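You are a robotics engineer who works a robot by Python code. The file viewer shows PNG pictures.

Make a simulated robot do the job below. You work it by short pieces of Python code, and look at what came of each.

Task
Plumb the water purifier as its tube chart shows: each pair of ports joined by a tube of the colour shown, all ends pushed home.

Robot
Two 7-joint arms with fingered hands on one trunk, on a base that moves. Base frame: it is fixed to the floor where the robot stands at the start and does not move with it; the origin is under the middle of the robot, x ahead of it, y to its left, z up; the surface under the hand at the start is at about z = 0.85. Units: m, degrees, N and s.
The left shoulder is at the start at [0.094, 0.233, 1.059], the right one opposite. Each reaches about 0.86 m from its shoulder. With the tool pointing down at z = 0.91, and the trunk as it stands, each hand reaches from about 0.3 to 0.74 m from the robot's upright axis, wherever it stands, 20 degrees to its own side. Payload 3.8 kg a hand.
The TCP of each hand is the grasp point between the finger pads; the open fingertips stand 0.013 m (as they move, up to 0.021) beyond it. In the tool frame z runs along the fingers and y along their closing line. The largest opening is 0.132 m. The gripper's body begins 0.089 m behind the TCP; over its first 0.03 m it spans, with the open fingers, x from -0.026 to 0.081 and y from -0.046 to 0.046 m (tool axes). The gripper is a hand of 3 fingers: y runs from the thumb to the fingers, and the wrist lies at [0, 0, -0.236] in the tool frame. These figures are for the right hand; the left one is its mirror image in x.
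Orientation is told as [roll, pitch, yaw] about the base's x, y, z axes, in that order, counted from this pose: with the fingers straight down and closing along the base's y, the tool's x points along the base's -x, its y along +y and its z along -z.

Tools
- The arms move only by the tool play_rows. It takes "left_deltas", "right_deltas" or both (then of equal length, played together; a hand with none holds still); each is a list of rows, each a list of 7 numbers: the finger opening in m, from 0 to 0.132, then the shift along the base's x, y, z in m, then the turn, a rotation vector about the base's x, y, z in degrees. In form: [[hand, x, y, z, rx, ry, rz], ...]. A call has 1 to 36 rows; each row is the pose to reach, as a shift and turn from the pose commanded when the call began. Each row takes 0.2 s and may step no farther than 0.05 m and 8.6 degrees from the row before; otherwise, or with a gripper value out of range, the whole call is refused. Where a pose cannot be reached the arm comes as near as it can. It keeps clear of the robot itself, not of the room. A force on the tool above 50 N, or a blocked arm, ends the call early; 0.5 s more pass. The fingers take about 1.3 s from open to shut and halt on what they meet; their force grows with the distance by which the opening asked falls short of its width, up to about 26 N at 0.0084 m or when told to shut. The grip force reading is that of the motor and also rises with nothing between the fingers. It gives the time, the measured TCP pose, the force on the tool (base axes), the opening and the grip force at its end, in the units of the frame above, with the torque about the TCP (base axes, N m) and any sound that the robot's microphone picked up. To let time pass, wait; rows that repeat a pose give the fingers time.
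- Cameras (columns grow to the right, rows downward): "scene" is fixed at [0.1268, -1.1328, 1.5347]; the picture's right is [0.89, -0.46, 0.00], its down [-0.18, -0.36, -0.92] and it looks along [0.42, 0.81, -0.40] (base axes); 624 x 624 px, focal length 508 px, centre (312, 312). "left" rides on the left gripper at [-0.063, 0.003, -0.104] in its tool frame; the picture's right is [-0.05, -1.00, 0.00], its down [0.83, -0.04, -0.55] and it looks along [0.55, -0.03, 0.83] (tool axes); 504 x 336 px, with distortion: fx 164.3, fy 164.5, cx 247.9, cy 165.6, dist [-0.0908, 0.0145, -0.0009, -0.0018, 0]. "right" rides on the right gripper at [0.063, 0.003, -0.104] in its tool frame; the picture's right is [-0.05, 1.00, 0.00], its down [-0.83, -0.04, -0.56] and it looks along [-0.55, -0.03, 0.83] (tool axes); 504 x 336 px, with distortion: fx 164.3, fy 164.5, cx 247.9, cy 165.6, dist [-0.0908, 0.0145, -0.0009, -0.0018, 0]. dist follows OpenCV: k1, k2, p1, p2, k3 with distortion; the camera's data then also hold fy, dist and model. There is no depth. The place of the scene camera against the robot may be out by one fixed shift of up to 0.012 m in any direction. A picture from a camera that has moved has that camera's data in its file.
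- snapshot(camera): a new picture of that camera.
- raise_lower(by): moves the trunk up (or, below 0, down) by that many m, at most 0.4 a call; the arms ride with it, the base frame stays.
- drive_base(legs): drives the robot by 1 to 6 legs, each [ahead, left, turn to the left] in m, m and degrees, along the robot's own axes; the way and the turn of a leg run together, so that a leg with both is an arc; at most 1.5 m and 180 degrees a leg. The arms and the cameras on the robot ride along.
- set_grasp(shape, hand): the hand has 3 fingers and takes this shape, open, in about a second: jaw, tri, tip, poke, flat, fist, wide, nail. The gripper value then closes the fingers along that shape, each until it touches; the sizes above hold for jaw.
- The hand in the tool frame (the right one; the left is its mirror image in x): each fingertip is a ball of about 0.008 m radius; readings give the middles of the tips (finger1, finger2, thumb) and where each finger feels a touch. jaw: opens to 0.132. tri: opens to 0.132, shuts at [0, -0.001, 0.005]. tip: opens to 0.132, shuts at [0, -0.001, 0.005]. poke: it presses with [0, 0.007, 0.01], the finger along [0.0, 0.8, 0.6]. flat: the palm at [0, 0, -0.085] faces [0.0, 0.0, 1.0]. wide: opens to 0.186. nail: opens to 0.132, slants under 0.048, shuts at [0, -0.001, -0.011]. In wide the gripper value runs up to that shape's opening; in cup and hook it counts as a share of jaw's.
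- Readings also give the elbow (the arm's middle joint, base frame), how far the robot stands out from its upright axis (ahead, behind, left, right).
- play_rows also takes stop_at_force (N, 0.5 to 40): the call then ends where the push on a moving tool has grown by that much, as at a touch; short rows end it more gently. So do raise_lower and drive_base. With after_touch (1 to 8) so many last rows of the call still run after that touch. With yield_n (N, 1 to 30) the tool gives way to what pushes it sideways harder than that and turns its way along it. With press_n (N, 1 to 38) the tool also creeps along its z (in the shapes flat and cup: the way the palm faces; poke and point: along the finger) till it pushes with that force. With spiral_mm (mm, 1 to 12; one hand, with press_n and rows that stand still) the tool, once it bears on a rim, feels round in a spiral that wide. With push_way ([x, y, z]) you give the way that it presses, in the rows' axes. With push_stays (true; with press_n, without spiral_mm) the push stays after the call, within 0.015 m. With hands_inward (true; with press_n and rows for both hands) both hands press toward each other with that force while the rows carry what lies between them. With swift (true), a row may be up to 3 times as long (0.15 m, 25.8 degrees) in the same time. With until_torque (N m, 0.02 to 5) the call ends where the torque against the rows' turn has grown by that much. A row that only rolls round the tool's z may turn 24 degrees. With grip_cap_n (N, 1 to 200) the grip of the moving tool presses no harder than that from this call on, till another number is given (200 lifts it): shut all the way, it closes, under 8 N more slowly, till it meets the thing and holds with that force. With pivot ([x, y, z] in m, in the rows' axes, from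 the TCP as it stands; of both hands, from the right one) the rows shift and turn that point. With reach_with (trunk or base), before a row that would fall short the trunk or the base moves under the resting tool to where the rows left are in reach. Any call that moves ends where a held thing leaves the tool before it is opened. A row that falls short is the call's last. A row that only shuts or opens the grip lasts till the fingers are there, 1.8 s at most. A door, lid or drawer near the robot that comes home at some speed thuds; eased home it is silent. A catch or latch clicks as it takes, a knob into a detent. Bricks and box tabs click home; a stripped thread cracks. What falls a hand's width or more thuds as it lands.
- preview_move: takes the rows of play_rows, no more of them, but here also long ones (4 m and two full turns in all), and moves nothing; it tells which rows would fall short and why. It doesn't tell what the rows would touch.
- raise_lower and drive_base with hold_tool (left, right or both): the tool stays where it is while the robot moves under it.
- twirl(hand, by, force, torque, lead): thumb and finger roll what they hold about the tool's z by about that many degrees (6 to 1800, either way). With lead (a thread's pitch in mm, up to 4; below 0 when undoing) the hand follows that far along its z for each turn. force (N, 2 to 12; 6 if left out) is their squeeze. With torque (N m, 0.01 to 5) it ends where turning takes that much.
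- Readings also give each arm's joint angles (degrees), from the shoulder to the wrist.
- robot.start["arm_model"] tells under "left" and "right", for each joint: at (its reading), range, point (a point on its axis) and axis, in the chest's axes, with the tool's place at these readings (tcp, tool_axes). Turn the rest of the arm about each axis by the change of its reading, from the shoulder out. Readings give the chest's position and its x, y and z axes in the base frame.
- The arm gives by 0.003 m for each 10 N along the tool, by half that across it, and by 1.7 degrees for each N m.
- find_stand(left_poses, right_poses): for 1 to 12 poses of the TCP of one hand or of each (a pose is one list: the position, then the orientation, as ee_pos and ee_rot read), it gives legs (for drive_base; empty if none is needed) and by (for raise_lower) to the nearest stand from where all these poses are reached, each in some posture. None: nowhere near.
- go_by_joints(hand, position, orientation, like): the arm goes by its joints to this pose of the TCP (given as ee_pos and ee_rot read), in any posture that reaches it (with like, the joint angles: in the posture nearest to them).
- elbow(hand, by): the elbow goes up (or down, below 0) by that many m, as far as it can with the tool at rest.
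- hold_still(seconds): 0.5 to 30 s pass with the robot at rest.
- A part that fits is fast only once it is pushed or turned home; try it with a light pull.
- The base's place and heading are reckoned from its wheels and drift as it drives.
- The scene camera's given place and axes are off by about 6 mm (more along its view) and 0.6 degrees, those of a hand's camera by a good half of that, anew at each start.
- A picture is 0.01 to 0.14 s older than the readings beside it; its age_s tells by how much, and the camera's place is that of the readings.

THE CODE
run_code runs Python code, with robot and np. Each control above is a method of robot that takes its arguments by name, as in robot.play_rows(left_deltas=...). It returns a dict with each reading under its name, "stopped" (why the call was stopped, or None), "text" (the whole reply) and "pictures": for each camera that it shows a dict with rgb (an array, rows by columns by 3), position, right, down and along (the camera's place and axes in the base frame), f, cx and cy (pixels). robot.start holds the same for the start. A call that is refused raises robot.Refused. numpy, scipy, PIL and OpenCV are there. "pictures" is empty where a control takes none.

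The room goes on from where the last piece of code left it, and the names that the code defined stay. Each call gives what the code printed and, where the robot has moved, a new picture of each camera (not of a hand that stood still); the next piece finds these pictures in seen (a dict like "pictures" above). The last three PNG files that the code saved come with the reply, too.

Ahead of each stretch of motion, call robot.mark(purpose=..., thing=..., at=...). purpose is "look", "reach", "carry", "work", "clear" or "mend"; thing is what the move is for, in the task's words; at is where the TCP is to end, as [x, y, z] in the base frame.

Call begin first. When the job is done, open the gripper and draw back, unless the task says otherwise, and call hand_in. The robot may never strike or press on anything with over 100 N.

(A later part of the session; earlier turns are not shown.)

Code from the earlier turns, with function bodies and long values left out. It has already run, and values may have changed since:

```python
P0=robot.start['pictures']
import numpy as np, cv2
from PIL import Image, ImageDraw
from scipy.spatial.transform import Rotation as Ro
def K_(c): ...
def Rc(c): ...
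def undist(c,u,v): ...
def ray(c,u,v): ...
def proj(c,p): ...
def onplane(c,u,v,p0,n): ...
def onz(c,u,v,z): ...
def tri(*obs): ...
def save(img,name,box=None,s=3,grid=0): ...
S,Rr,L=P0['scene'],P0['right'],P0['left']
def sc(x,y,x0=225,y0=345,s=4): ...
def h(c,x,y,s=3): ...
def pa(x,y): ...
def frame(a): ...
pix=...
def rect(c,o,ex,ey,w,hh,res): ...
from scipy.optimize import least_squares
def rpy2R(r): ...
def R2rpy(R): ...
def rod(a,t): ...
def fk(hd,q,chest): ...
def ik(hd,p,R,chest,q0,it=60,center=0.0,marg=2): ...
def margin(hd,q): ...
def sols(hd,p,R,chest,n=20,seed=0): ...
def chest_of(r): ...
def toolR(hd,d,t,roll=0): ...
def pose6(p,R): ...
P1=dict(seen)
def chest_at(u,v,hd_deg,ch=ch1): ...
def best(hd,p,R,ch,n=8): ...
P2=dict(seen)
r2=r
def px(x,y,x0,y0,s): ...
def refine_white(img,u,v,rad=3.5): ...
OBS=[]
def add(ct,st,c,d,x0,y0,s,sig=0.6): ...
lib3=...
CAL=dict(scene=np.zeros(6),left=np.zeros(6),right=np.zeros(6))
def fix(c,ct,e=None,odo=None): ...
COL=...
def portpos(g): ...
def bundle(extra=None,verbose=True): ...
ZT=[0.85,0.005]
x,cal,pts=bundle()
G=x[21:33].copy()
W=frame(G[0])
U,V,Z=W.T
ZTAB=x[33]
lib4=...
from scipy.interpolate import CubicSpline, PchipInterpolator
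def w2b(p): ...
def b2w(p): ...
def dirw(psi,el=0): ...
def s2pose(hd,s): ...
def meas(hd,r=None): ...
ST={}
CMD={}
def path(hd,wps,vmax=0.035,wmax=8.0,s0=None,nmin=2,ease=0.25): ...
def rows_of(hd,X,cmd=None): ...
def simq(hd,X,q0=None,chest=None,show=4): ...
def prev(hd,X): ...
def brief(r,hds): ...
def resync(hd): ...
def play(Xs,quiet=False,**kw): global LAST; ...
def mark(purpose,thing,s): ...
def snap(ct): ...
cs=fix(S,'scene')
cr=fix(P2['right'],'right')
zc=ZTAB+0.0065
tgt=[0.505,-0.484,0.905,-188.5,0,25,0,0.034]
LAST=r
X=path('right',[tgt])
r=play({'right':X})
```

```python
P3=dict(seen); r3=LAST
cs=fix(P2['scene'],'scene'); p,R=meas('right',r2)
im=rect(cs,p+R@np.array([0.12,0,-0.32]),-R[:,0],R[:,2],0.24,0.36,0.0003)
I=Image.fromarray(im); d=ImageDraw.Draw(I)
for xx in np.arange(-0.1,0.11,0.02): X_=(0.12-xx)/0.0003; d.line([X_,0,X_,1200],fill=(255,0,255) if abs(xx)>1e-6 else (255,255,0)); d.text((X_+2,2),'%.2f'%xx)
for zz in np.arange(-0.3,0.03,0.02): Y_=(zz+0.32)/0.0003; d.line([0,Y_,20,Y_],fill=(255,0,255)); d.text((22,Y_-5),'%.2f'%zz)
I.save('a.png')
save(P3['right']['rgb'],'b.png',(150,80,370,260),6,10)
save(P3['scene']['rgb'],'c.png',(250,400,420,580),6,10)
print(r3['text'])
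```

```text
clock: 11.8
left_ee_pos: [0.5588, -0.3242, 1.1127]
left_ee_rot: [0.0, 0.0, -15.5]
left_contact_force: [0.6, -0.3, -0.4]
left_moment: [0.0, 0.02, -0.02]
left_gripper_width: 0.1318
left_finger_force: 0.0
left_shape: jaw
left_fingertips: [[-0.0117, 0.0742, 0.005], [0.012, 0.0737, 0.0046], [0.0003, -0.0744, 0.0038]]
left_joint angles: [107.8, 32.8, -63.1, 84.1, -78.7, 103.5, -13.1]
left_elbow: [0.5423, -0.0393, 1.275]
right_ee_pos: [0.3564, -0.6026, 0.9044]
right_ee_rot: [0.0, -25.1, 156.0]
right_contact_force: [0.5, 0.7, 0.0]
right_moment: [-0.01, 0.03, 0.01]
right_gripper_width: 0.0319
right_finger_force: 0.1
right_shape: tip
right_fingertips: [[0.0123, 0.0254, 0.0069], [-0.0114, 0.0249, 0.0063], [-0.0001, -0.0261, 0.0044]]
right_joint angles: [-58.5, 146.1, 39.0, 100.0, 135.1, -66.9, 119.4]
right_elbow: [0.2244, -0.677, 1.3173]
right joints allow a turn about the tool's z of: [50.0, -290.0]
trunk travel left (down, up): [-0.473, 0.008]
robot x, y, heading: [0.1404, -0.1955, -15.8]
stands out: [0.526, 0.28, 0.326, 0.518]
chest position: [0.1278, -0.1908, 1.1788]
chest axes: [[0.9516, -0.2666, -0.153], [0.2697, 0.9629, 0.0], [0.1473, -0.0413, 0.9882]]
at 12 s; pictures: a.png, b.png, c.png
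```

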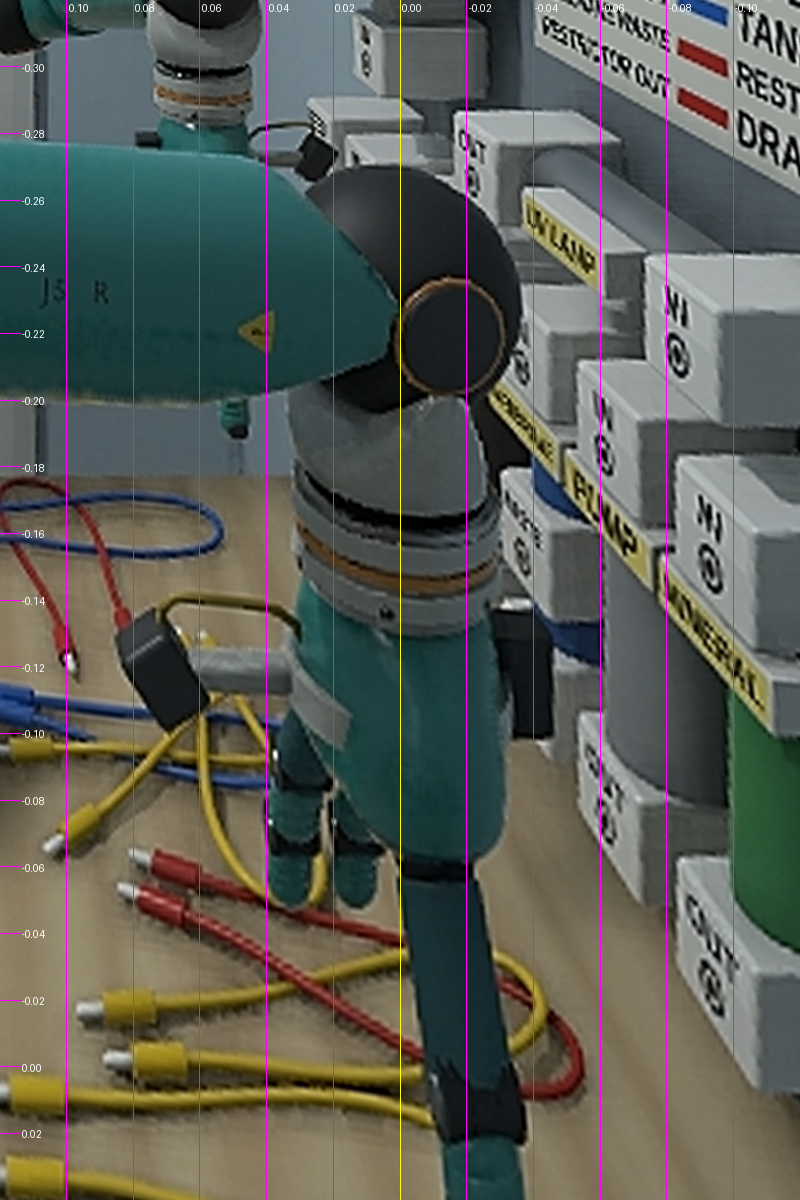

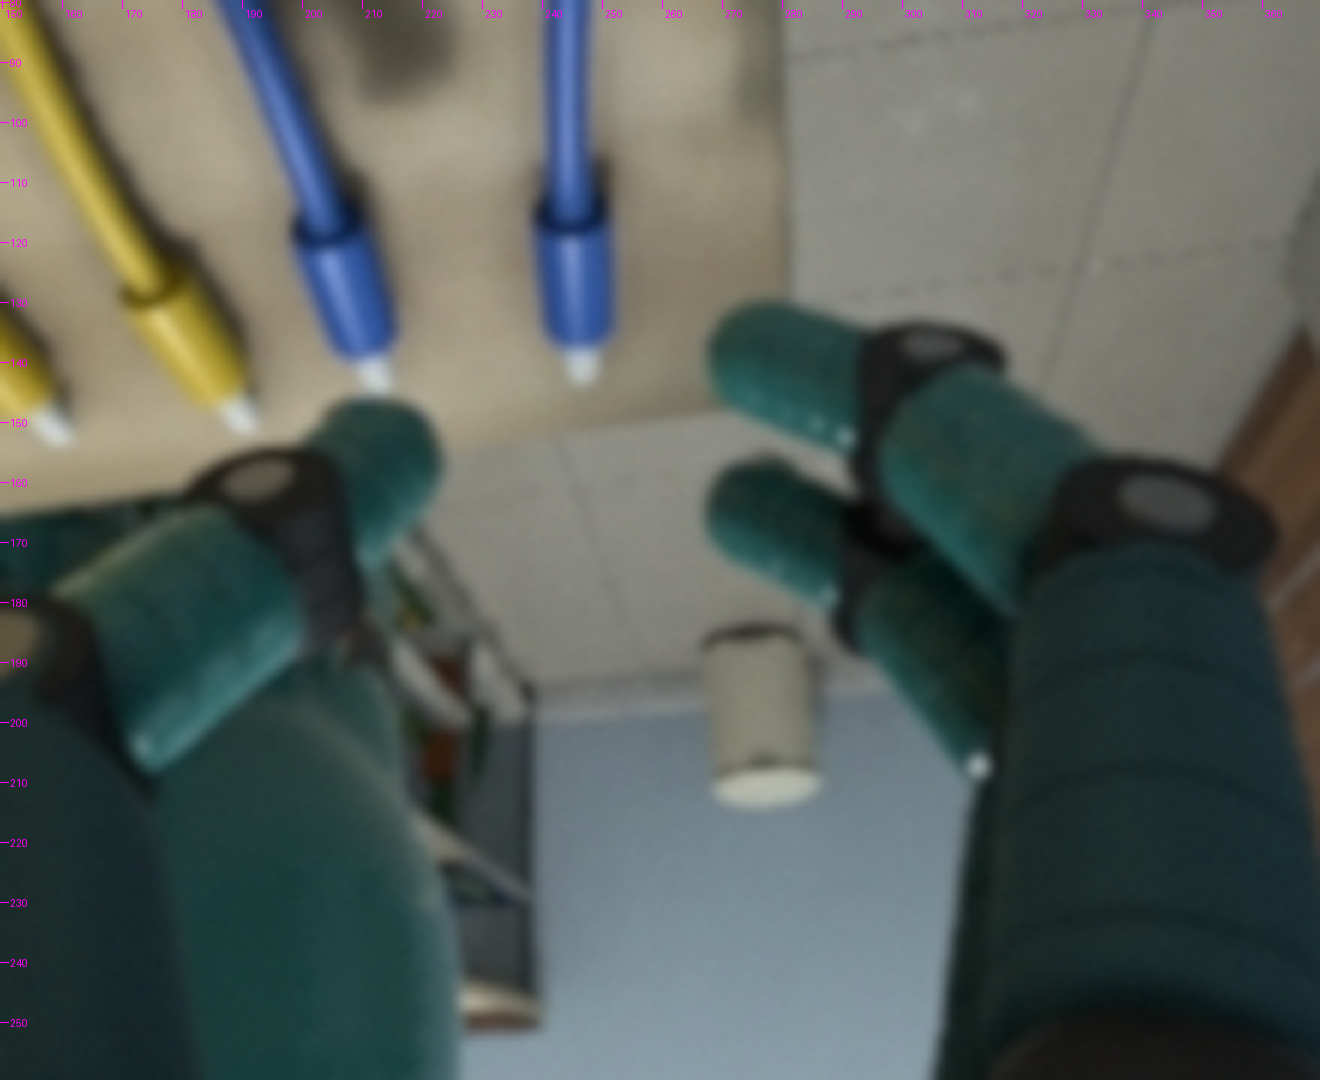

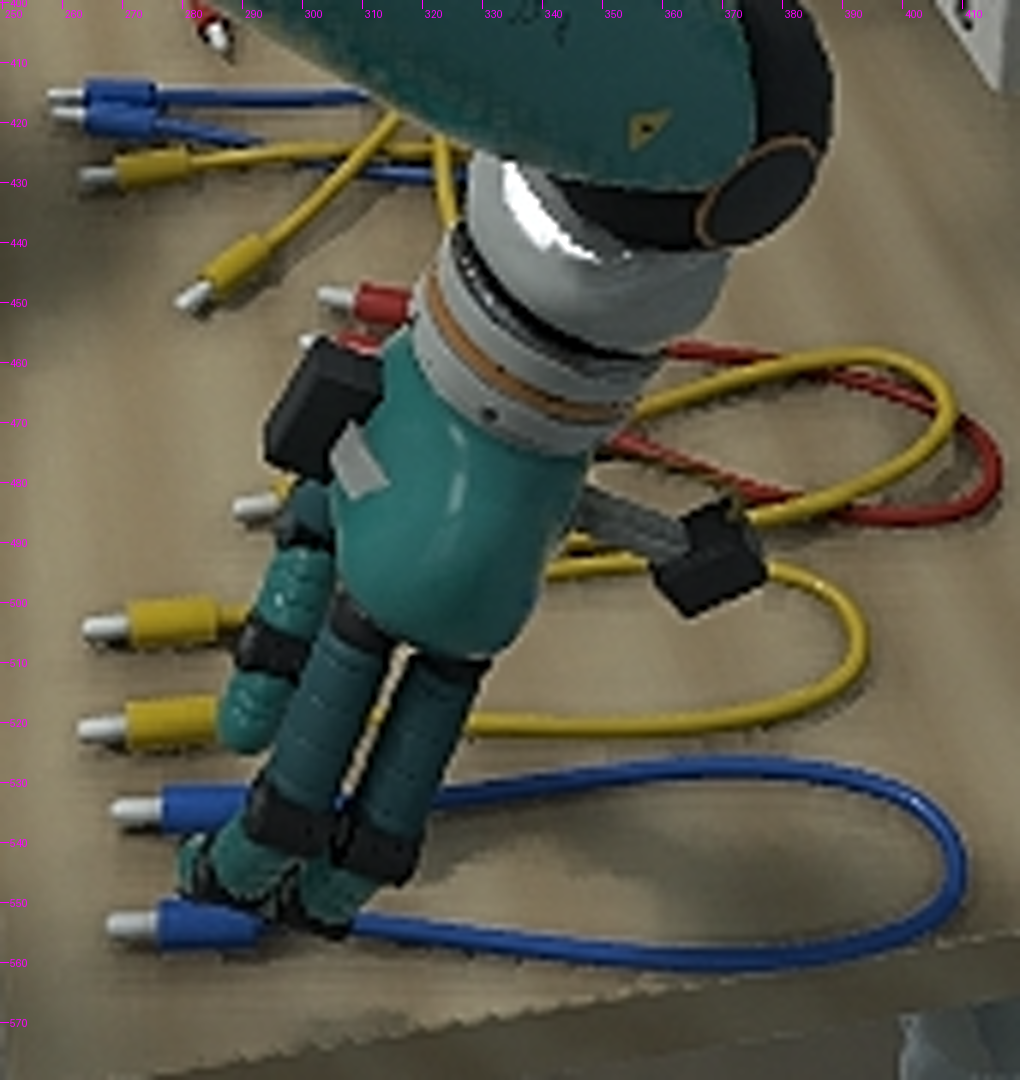

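```python
def intool(c,hd,r):
    p,R=meas(hd,r); o=dict(c); o['position']=R.T@(c['position']-p)
    for k in ('right','down','along'): o[k]=R.T@c[k]
    return o
ct=intool(fix(P3['right'],'right'),'right',r3); print(ct['position'],ct['along'])
for nm,pp,xx in [('f1 dip',(935,345),0.021),('f1 pip',(1167,500),0.023),('th dip',(258,478),0.009),('th pip',(10,645),0.011),('f1 tip',(765,355),0.012),('f2 tip',(755,512),-0.012),('th tip',(380,457),0)]:
    print(nm,onplane(ct,*px(*pp,150,80,6),[xx,0,0],[1,0,0]))
print([ (proj(ct,t)-[150,80]+.5)*6 for t in r3['right_fingertips']])
ct0=intool(fix(P0['right'],'right'),'right',robot.start)
for nm,pp,xx in [('f1 dip',(1068,422),0.021),('f1 pip',(1103,508),0.023),('th dip',(422,490),0.009),('th pip',(398,578),0.011)]:
    print(nm,onplane(ct0,*px(*pp,0,0,3),[xx,0,0],[1,0,0]))
c=fix(P3['right'],'right')
for pp in [(583,385),(580,345),(572,215),(533,220),(611,220),(566,10),(548,100),(590,100)]: print(pp,b2w(onz(c,*px(*pp,150,80,6),zc)))
im=rect(c,w2b([0.56,-0.40,zc]),-V,-U,0.14,0.14,0.00015); Image.fromarray(im).save('a.png')
im=rect(ct,np.array([0.012,-0.09,-0.1]),np.array([0,1,0]),np.array([0,0,1]),0.18,0.13,0.00015); Image.fromarray(im).save('b.png')
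```

```text
[ 0.0615  0.0064 -0.1045] [-0.5556 -0.0253  0.8311]
f1 dip [ 0.021   0.0383 -0.0169]
f1 pip [ 0.023   0.0453 -0.0484]
th dip [ 0.009  -0.0313 -0.0157]
th pip [ 0.011  -0.0443 -0.0442]
f1 tip [0.012  0.0249 0.0018]
f2 tip [-0.012   0.0251  0.0045]
th tip [ 0.     -0.023   0.0031]
[array([762.8204, 335.5569]), array([752.481 , 501.5603]), array([357.9935, 454.4112])]
f1 dip [ 0.021   0.0654 -0.0264]
f1 pip [ 0.023   0.0528 -0.0558]
th dip [ 0.009  -0.0635 -0.0199]
th pip [ 0.011 -0.05  -0.05 ]
(583, 385) [ 0.4639 -0.4797  0.8591]
(580, 345) [ 0.4749 -0.4813  0.8591]
(572, 215) [ 0.5038 -0.486   0.8591]
(533, 220) [ 0.5041 -0.4801  0.8591]
(611, 220) [ 0.5016 -0.4915  0.8591]
(566, 10) [ 0.5361 -0.4921  0.8591]
(548, 100) [ 0.524  -0.487   0.8591]
(590, 100) [ 0.5228 -0.4925  0.8591]
at 12 s; pictures: a.png, b.png
```

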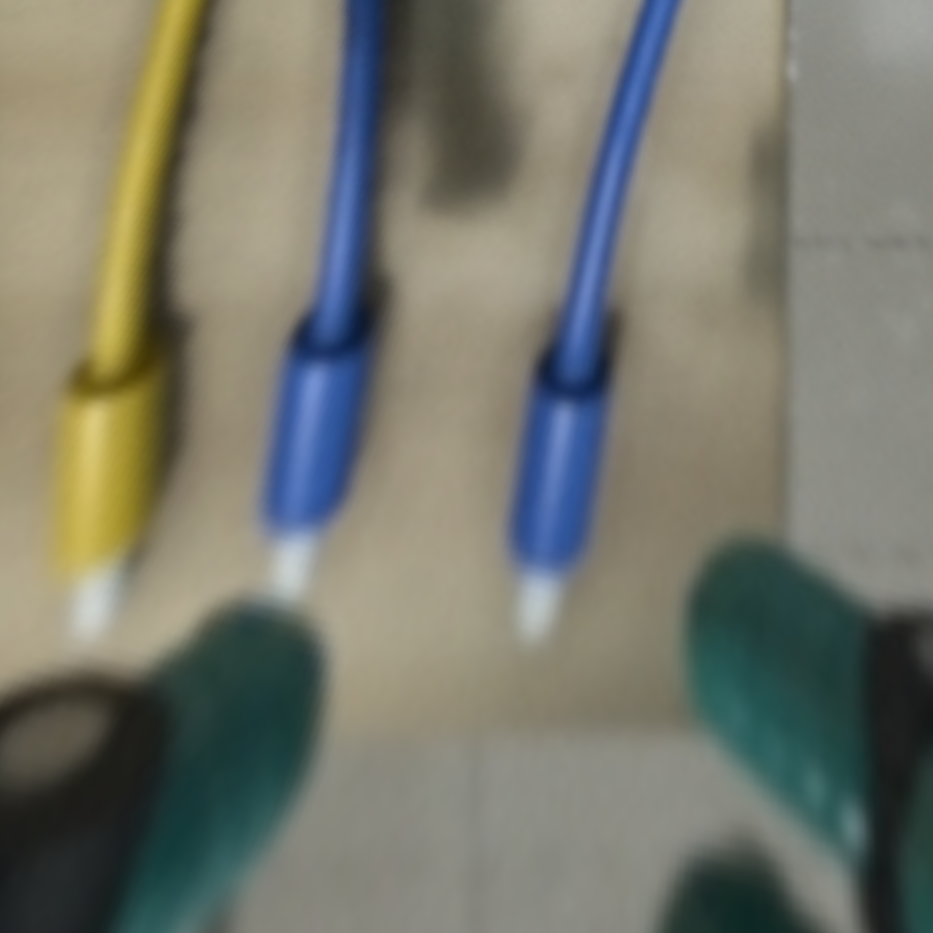

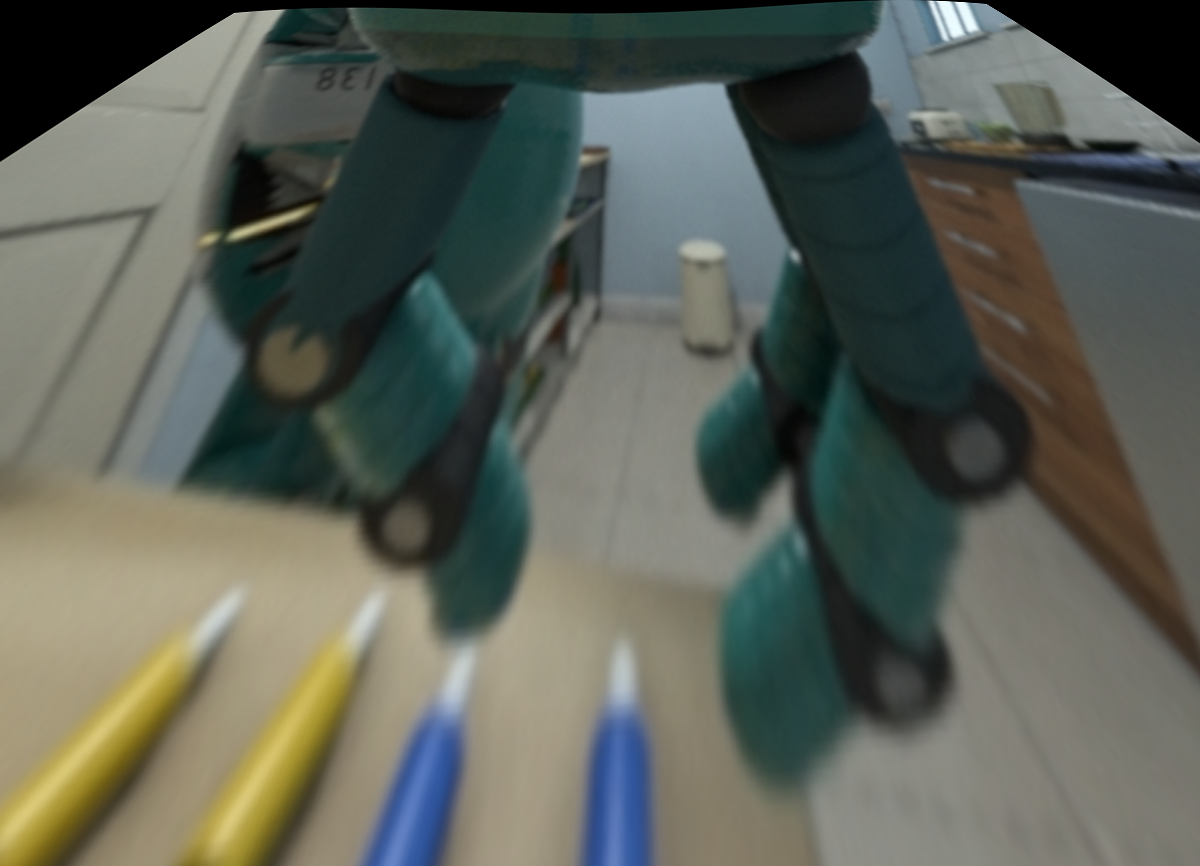

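```python
EXTRA=[] # (ct,cam,name,offset,u,v,sig)
c=P3['right']
for k,pp,psi in [('B1a',(583,386),171.5),('B1b',(379,396),171),('Y1a',(252,428),176),('Y1b',(68,443),176)]:
    EXTRA.append(('right',c,k,dirw(psi)*0.007+Z*0.002,*px(*pp,150,80,6),0.6))
# scene: fingertips of known place
def extra(x,cal,pts):
    o=[]
    for ct,c,k,off,u,v,sg in EXTRA:
        o+=list((proj(fix(c,ct,cal[ct]),pts[k]+off)-[u,v])/sg)
    # middle between finger and thumb inner edges, right camera
    cc=intool(fix(P3['right'],'right',cal['right']),'right',r3)
    m=(proj(cc,[0.012,0.0172,0.005])[0]+proj(cc,[0,-0.0181,0.004])[0])/2
    o.append((m-px(575,0,150,80,6)[0])/1.0)
    return o
x,cal,pts=bundle(extra); print(np.array(extra(x,cal,pts)))
CAL.update(cal); G=x[21:33].copy(); PORT=portpos(G); ZTAB=x[33]; zc=ZTAB+0.006
c=fix(P3['right'],'right')
for pp in [(583,385),(580,345),(572,215),(533,220),(611,220)]: print(pp,b2w(onz(c,*px(*pp,150,80,6),zc)))
cs=fix(S,'scene'); print([b2w(onz(cs,*px(*p,225,345,5),zc)) for p in [(215,1046),(257,1045),(340,1043)]])
ct=intool(c,'right',r3); print(ct['position'],[ (proj(ct,t)-[150,80]+.5)*6 for t in r3['right_fingertips']])
```

```text
scene [-8.2324  4.2589 -5.9689] [-0.1767 -0.4528 -0.7688]
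left [ 2.4164 -1.4245  2.4981] [-0.0899  0.3049  0.271 ]
right [ 2.0777  1.8695 -1.3801] [-0.0646  0.4216  0.1048]
odo [-3.08    2.0726] -0.21785276673927353 table 0.8516709252402302
grid -15.605213020944474 [ 0.7754  0.0902  0.0896  0.9704  1.1493  1.045  -0.019   1.2468 -0.2035 -0.4214  1.2279]
rms 0.5952861653047878
   scene 2 drain [0.3243 1.2668]
   right 1 feed [-0.9529 -0.0915]
[ 1.204  -0.3348  0.7724 -0.2966 -0.7245  0.7084 -0.8868  0.551  -0.8128]
(583, 385) [ 0.4619 -0.4778  0.8577]
(580, 345) [ 0.473  -0.4794  0.8577]
(572, 215) [ 0.5024 -0.4842  0.8577]
(533, 220) [ 0.5027 -0.4782  0.8577]
(611, 220) [ 0.5002 -0.4898  0.8577]
[array([ 0.4662, -0.4789,  0.8577]), array([ 0.4793, -0.4809,  0.8577]), array([ 0.5053, -0.485 ,  0.8577])]
[ 0.0613  0.0048 -0.1048] [array([775.187 , 332.3422]), array([763.5327, 498.4299]), array([369.966 , 450.7132])]
at 12 s; pictures: none, as the robot has not moved
```

```python
def tips_w(hd,s,tips=None):
    p,R=s2pose(hd,s); tips=LAST[hd+'_fingertips'] if tips is None else tips
    return np.array([b2w(p+R@np.array(t)) for t in tips])
g=np.array([0.4975,-0.4840,0.8660,-188.5,0,14,7,0.024])
print(tips_w('right',g,[[0.012,0.02,0.0065],[-0.012,0.02,0.0065],[0,-0.021,0.0045]]))
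mark('reach','blue tube end',g)
mid=g.copy(); mid[2]+=0.016; mid[0]+=0.001
X=path('right',[mid,g],vmax=0.005)
r=play({'right':X},stop_at_force=2.5); print(r['right_fingertips']); print(tips_w('right',ST['right']))
```

```text
[[ 0.5044 -0.5062  0.8593]
 [ 0.4814 -0.5021  0.8651]
 [ 0.4994 -0.4638  0.8591]]
right t 14.8 uvz [ 0.499  -0.482   0.8686] err mm [1.5 2.  2.6] deg [ 0.1  0.2 -0.2] F [ 1.1 -0.3  0.4] M [ 0.04  0.   -0.02] w 0.0236 gf 0.1 q [-55.4, 146.8, 35.6, 112.3, 117.7, -53.9, 138.4]
  >> stopped in row 11 (right hand): the force on the tool changed by as much as was asked; the commanded pose now lies on the row's line, as far along as the tool got | right joints allow a turn about the tool's z of: [30.0, -310.0] / stopped in row 11 (right hand): the force on the tool changed by as much as was asked; the commanded pose now lies on the row's line, as far along as the tool got
[[0.0117, 0.0194, 0.0049], [-0.0126, 0.0202, 0.0045], [-0.0001, -0.0213, 0.0034]]
[[ 0.506  -0.5034  0.8634]
 [ 0.4828 -0.4999  0.8698]
 [ 0.5012 -0.4613  0.8628]]
at 15 s; pictures: scene, right
```

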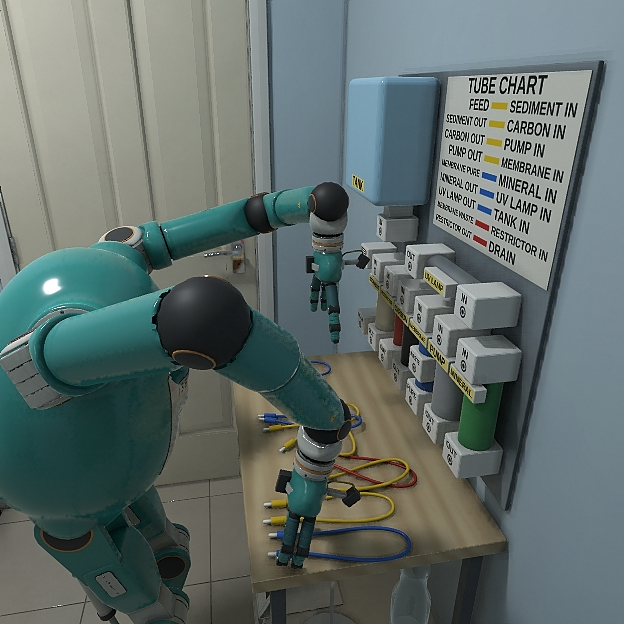

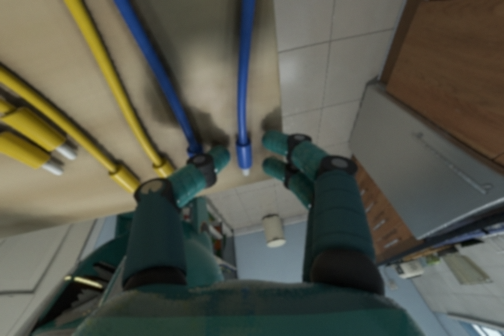

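```python
P4=dict(seen); r4=LAST
save(P4['right']['rgb'],'a.png',(170,100,330,220),8,10)
save(P4['scene']['rgb'],'b.png',(255,510,345,590),12,10)
c=fix(P4['right'],'right')
im=rect(c,w2b([0.55,-0.43,zc]),-V,-U,0.1,0.1,0.0001); Image.fromarray(im).save('c.png')
print(ST['right'])
```

```text
[   0.499    -0.482     0.8686 -188.738     0.2031   14.        6.8851    0.024 ]
at 15 s; pictures: a.png, b.png, c.png
```

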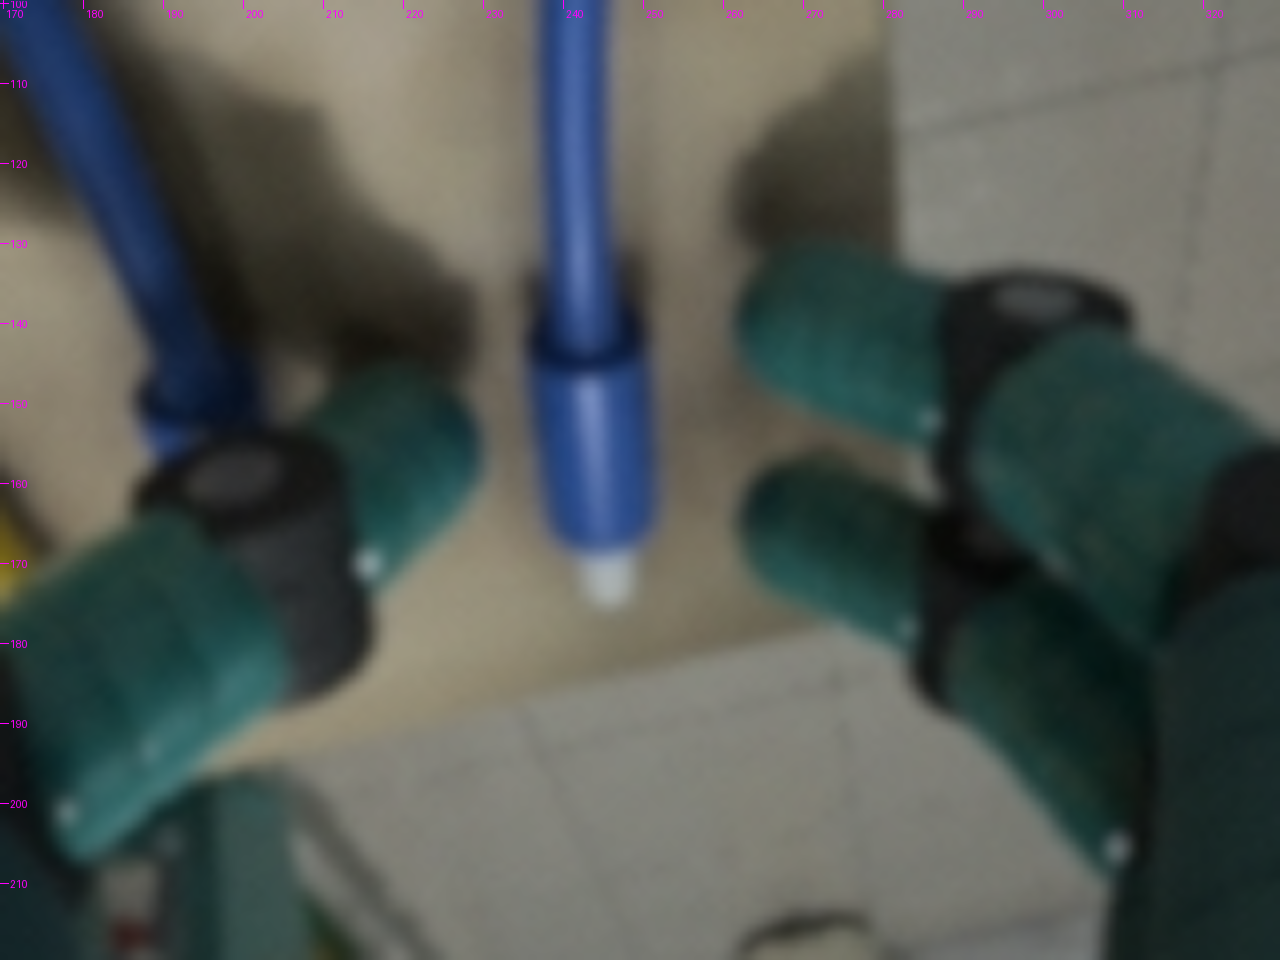

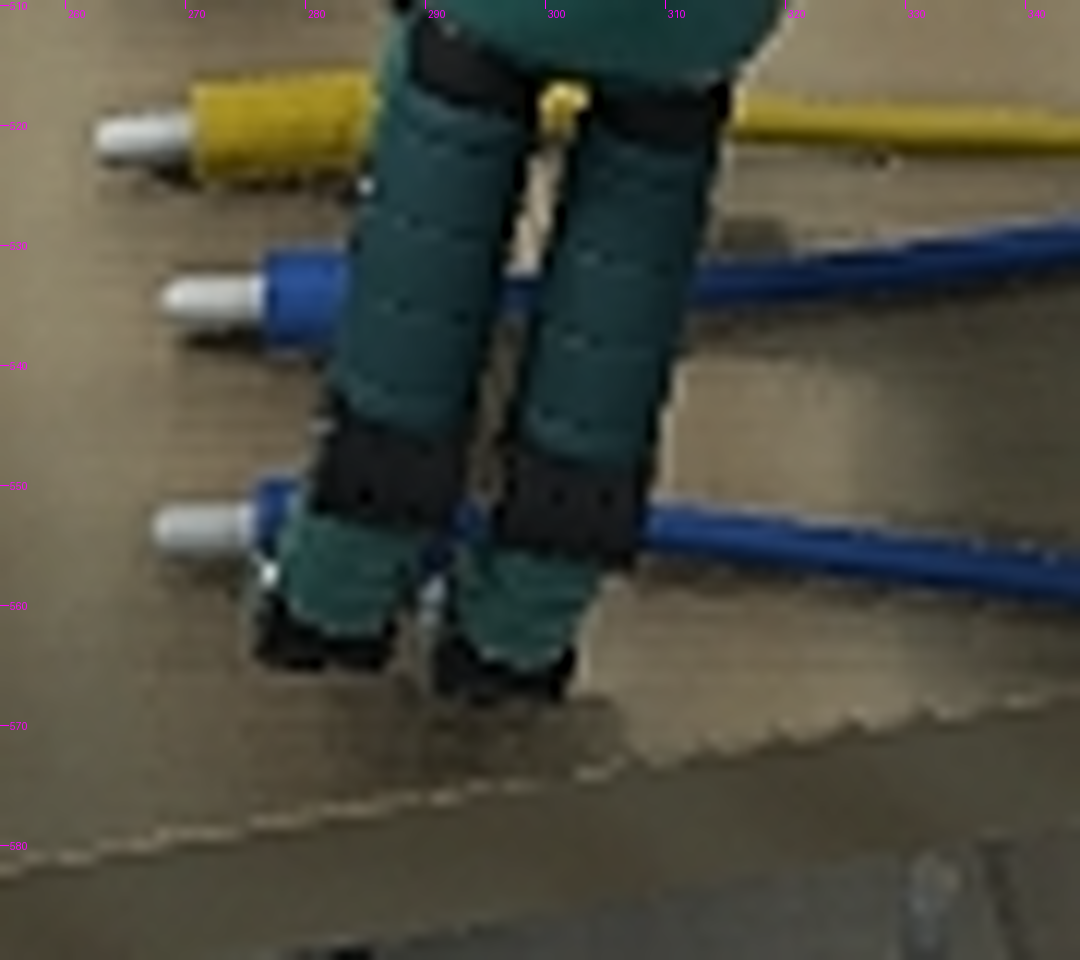

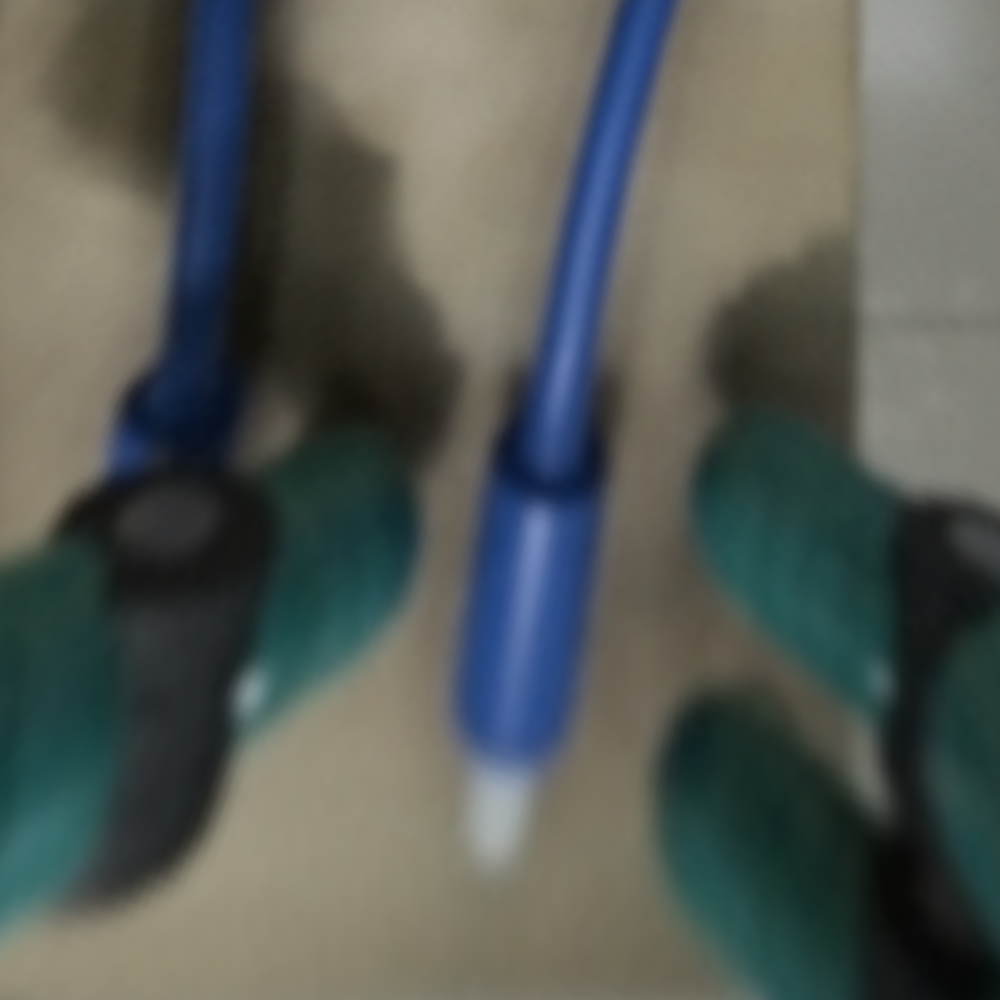

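```python
s=ST['right'].copy(); s2=s.copy(); s2[7]=0.0
mark('reach','blue tube end',s)
r=play({'right':[s,s,s2,s2]},press_n=2,push_way=[0,0,-1]); print(r['text']); print(tips_w('right',ST['right']))
```

```text
right t 16.8 uvz [ 0.4993 -0.4818  0.8682] err mm [ 0.3  0.2 -0.4] deg [0.  0.2 0.1] F [0.4 0.3 2. ] M [0.02 0.02 0.  ] w 0.0035 gf 5.5 q [-55.5, 147.0, 35.6, 112.2, 117.8, -53.9, 138.4]
  >> None | right joints allow a turn about the tool's z of: [30.0, -310.0]
clock: 16.8
left_ee_pos: [0.5577, -0.3243, 1.1134]
left_ee_rot: [0.0, 0.0, -15.5]
left_contact_force: [0.9, -0.2, 0.1]
left_mean force: [0.18, 0.06, 0.13]
left_moment: [-0.01, -0.01, 0.03]
left_gripper_width: 0.1318
left_finger_force: 0.1
left_shape: jaw
left_fingertips: [[-0.0117, 0.0742, 0.005], [0.012, 0.0737, 0.0046], [0.0003, -0.0744, 0.0038]]
left_joint angles: [108.7, 33.1, -62.6, 84.5, -78.5, 104.0, -12.6]
left_elbow: [0.5408, -0.0333, 1.273]
right_ee_pos: [0.3508, -0.5986, 0.8682]
right_ee_rot: [7.1, -14.3, 154.0]
right_contact_force: [0.5, 0.2, 2.0]
right_mean force: [-0.1, -0.19, 1.29]
right_moment: [0.02, 0.01, 0.0]
right_gripper_width: 0.0035
right_finger_force: 5.5
right_shape: tip
right_fingertips: [[0.0112, 0.0111, 0.0062], [-0.012, 0.0088, 0.0058], [-0.0001, -0.0113, 0.0045]]
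right_touch: [[0.0084, 0.006, 0.0077], [-0.0098, 0.0053, 0.0087], [0.0011, -0.0052, 0.0074]]
right_joint angles: [-55.5, 147.0, 35.6, 112.2, 117.8, -53.9, 138.4]
right_elbow: [0.2289, -0.671, 1.3209]
right joints allow a turn about the tool's z of: [30.0, -310.0]
trunk travel left (down, up): [-0.472, 0.009]
robot x, y, heading: [0.1404, -0.1955, -15.8]
stands out: [0.526, 0.28, 0.327, 0.513]
chest position: [0.1309, -0.1908, 1.1769]
chest axes: [[0.9494, -0.266, -0.1671], [0.2697, 0.9629, -0.0001], [0.1609, -0.045, 0.9859]]
[[ 0.5067 -0.4951  0.8608]
 [ 0.485  -0.4888  0.8666]
 [ 0.4997 -0.471   0.8625]]
at 17 s; pictures: scene, right
```

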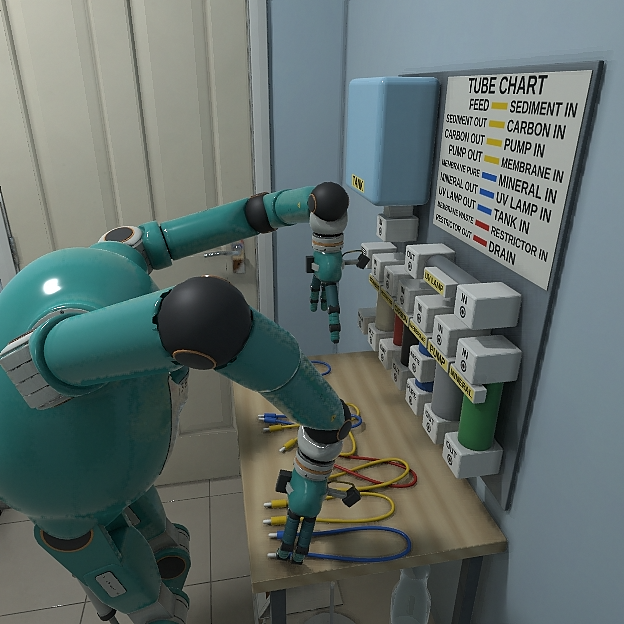

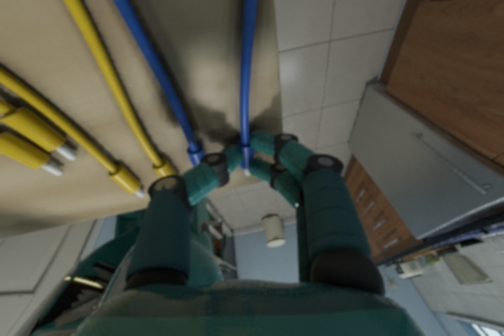

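```python
P5=dict(seen); r5=LAST
save(P5['right']['rgb'],'a.png',(190,110,300,200),10,10)
save(P5['scene']['rgb'],'b.png',(255,510,345,590),12,10)
```

```text
at 17 s; pictures: a.png, b.png
```

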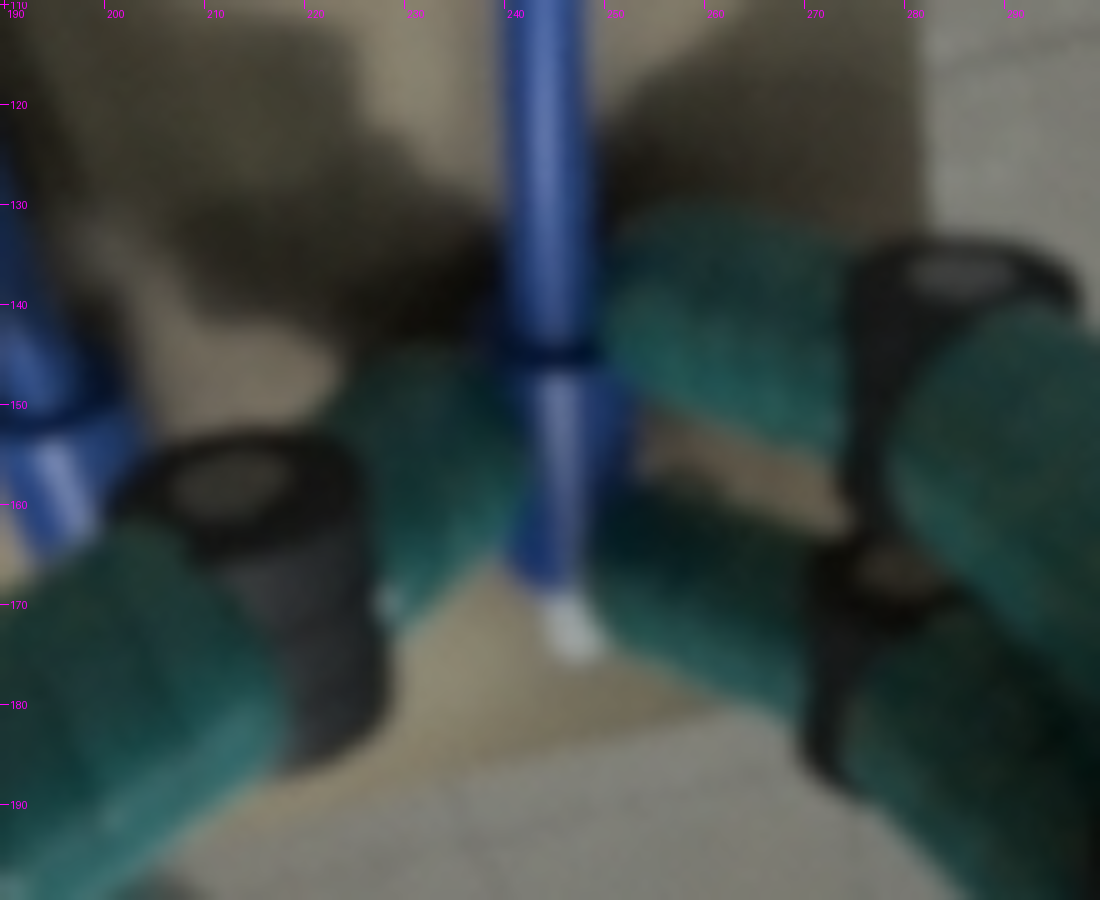

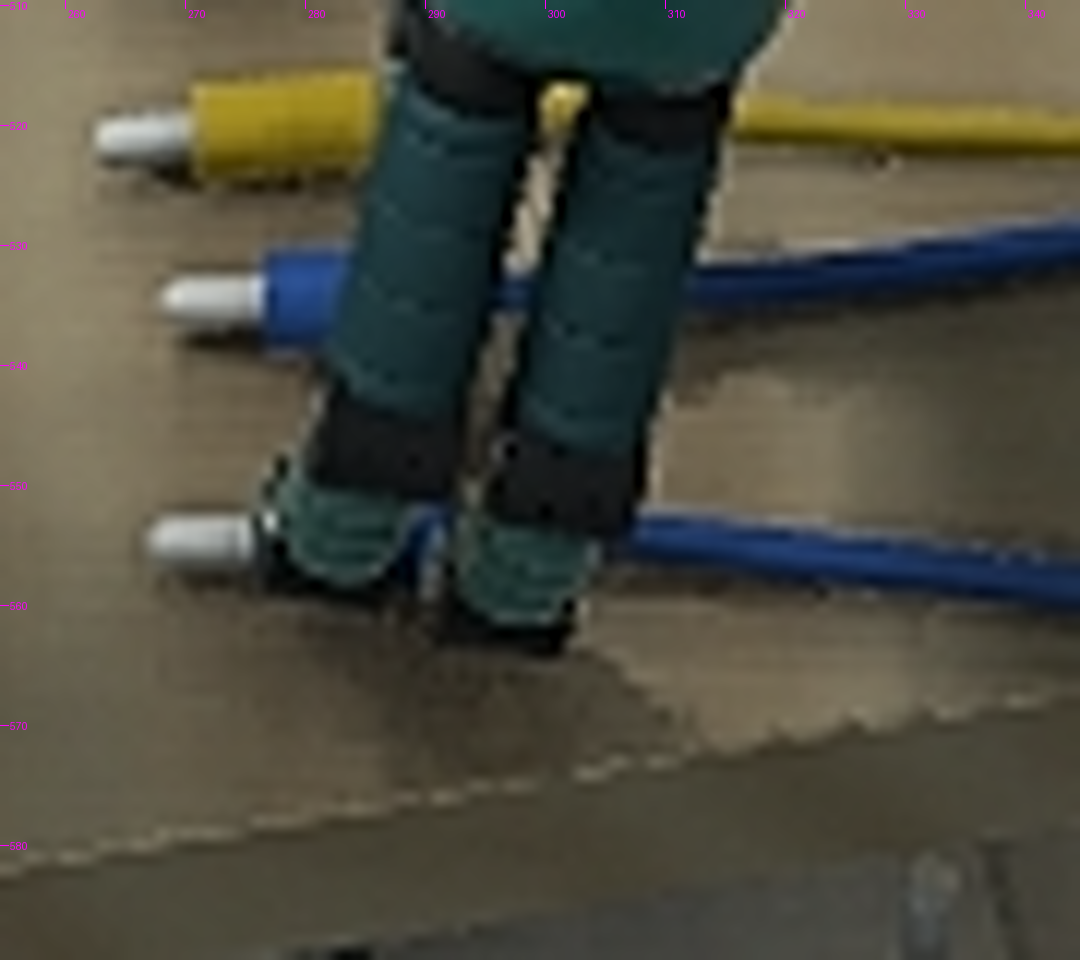

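```python
s=ST['right'].copy(); s[7]=0; t=s.copy(); t[2]=0.94
mark('carry','blue tube end',t)
X=path('right',[t],vmax=0.012)
r=play({'right':X}); print(r['right_fingertips'],r.get('right_touch'))
```

```text
right t 17.9 uvz [ 0.497  -0.4843  0.881 ] err mm [ -2.2  -2.5 -59. ] deg [-0.  -0.  -0.1] F [-0.   0.8  0. ] M [-0.02 -0.02  0.01] w 0.0002 gf 25.8 q [-53.0, 145.6, 35.2, 113.1, 118.4, -55.8, 138.0]
  >> stopped in row 4 (right hand): the held thing left the tool; the commanded pose is now the measured one | right joints allow a turn about the tool's z of: [30.0, -310.0] / stopped in row 4 (right hand): the held thing left the tool; the commanded pose is now the measured one
[[0.0118, 0.0046, 0.004], [-0.0123, 0.0043, 0.0043], [0.0002, -0.0044, 0.0023]] None
at 18 s; pictures: scene, right
```

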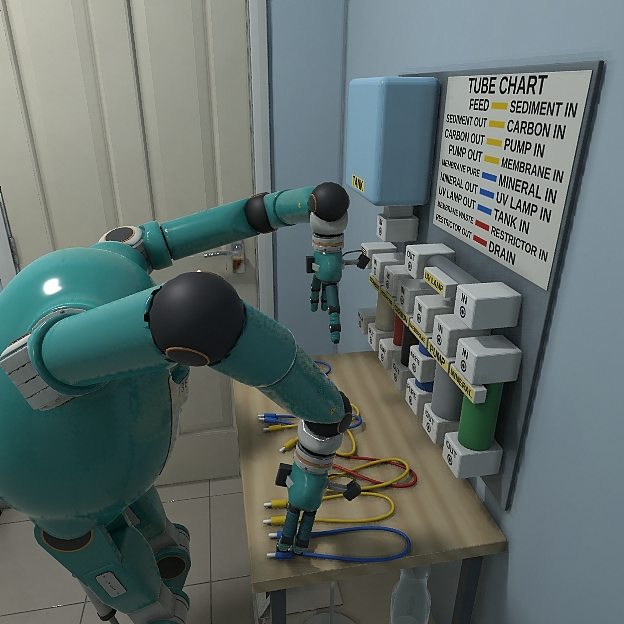

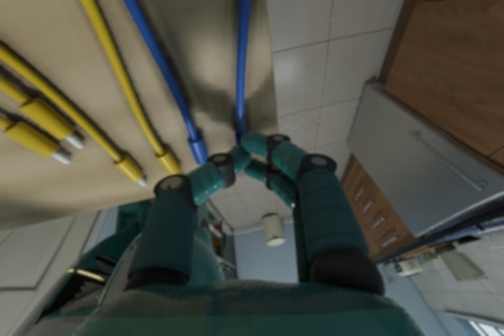

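```python
s=ST['right'].copy(); t=np.array([0.4995,-0.4845,0.898,-188.5,0,6,2,0.0])
mark('mend','blue tube end',t)
r=play({'right':path('right',[t],vmax=0.012)})
r=robot.set_grasp(shape='nail',hand='right'); LAST=r; print(r['right_fingertips'])
ST['right'][7]=0.132
t=np.array([0.4990,-0.4845,0.880,-188.5,0,6,2,0.024])
t1=t.copy(); t1[2]=0.895
r=play({'right':path('right',[t1,t],vmax=0.012)}); print(r['right_fingertips']); print(tips_w('right',ST['right']))
P6=snap('right'); save(P6['rgb'],'a.png',(170,100,330,220),8,10)
save(snap('scene')['rgb'],'b.png',(255,500,345,590),12,10)
```

```text
right t 19.2 uvz [ 0.4984 -0.4844  0.8982] err mm [-1.1  0.1  0.2] deg [ 0.1 -0.3  0.2] F [ 0.6 -0.2 -0.6] M [-0.02  0.02  0.  ] w 0.0002 gf 26.0 q [-45.5, 136.8, 32.1, 121.5, 109.6, -51.0, 142.0]
  >> None | right joints allow a turn about the tool's z of: [30.0, -310.0]
[[0.0125, 0.0685, 0.0074], [-0.0119, 0.0689, 0.0076], [0.0005, -0.0681, 0.0064]]
right t 24.7 uvz [ 0.4997 -0.4829  0.8822] err mm [0.7 1.6 2.2] deg [-0.  -0.1  0.2] F [-1.  -0.4 -0.2] M [ 0.   -0.01 -0.02] w 0.026 gf 0.0 q [-48.7, 139.0, 31.9, 120.6, 108.5, -47.6, 142.7]
  >> None | right joints allow a turn about the tool's z of: [30.0, -310.0]
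[[0.013, 0.0184, -0.0103], [-0.0121, 0.0189, -0.0109], [0.0007, -0.0221, -0.0134]]
[[ 0.5102 -0.5045  0.8895]
 [ 0.4855 -0.5012  0.8928]
 [ 0.5044 -0.4625  0.8925]]
at 25 s; pictures: scene, right, a.png, b.png
```

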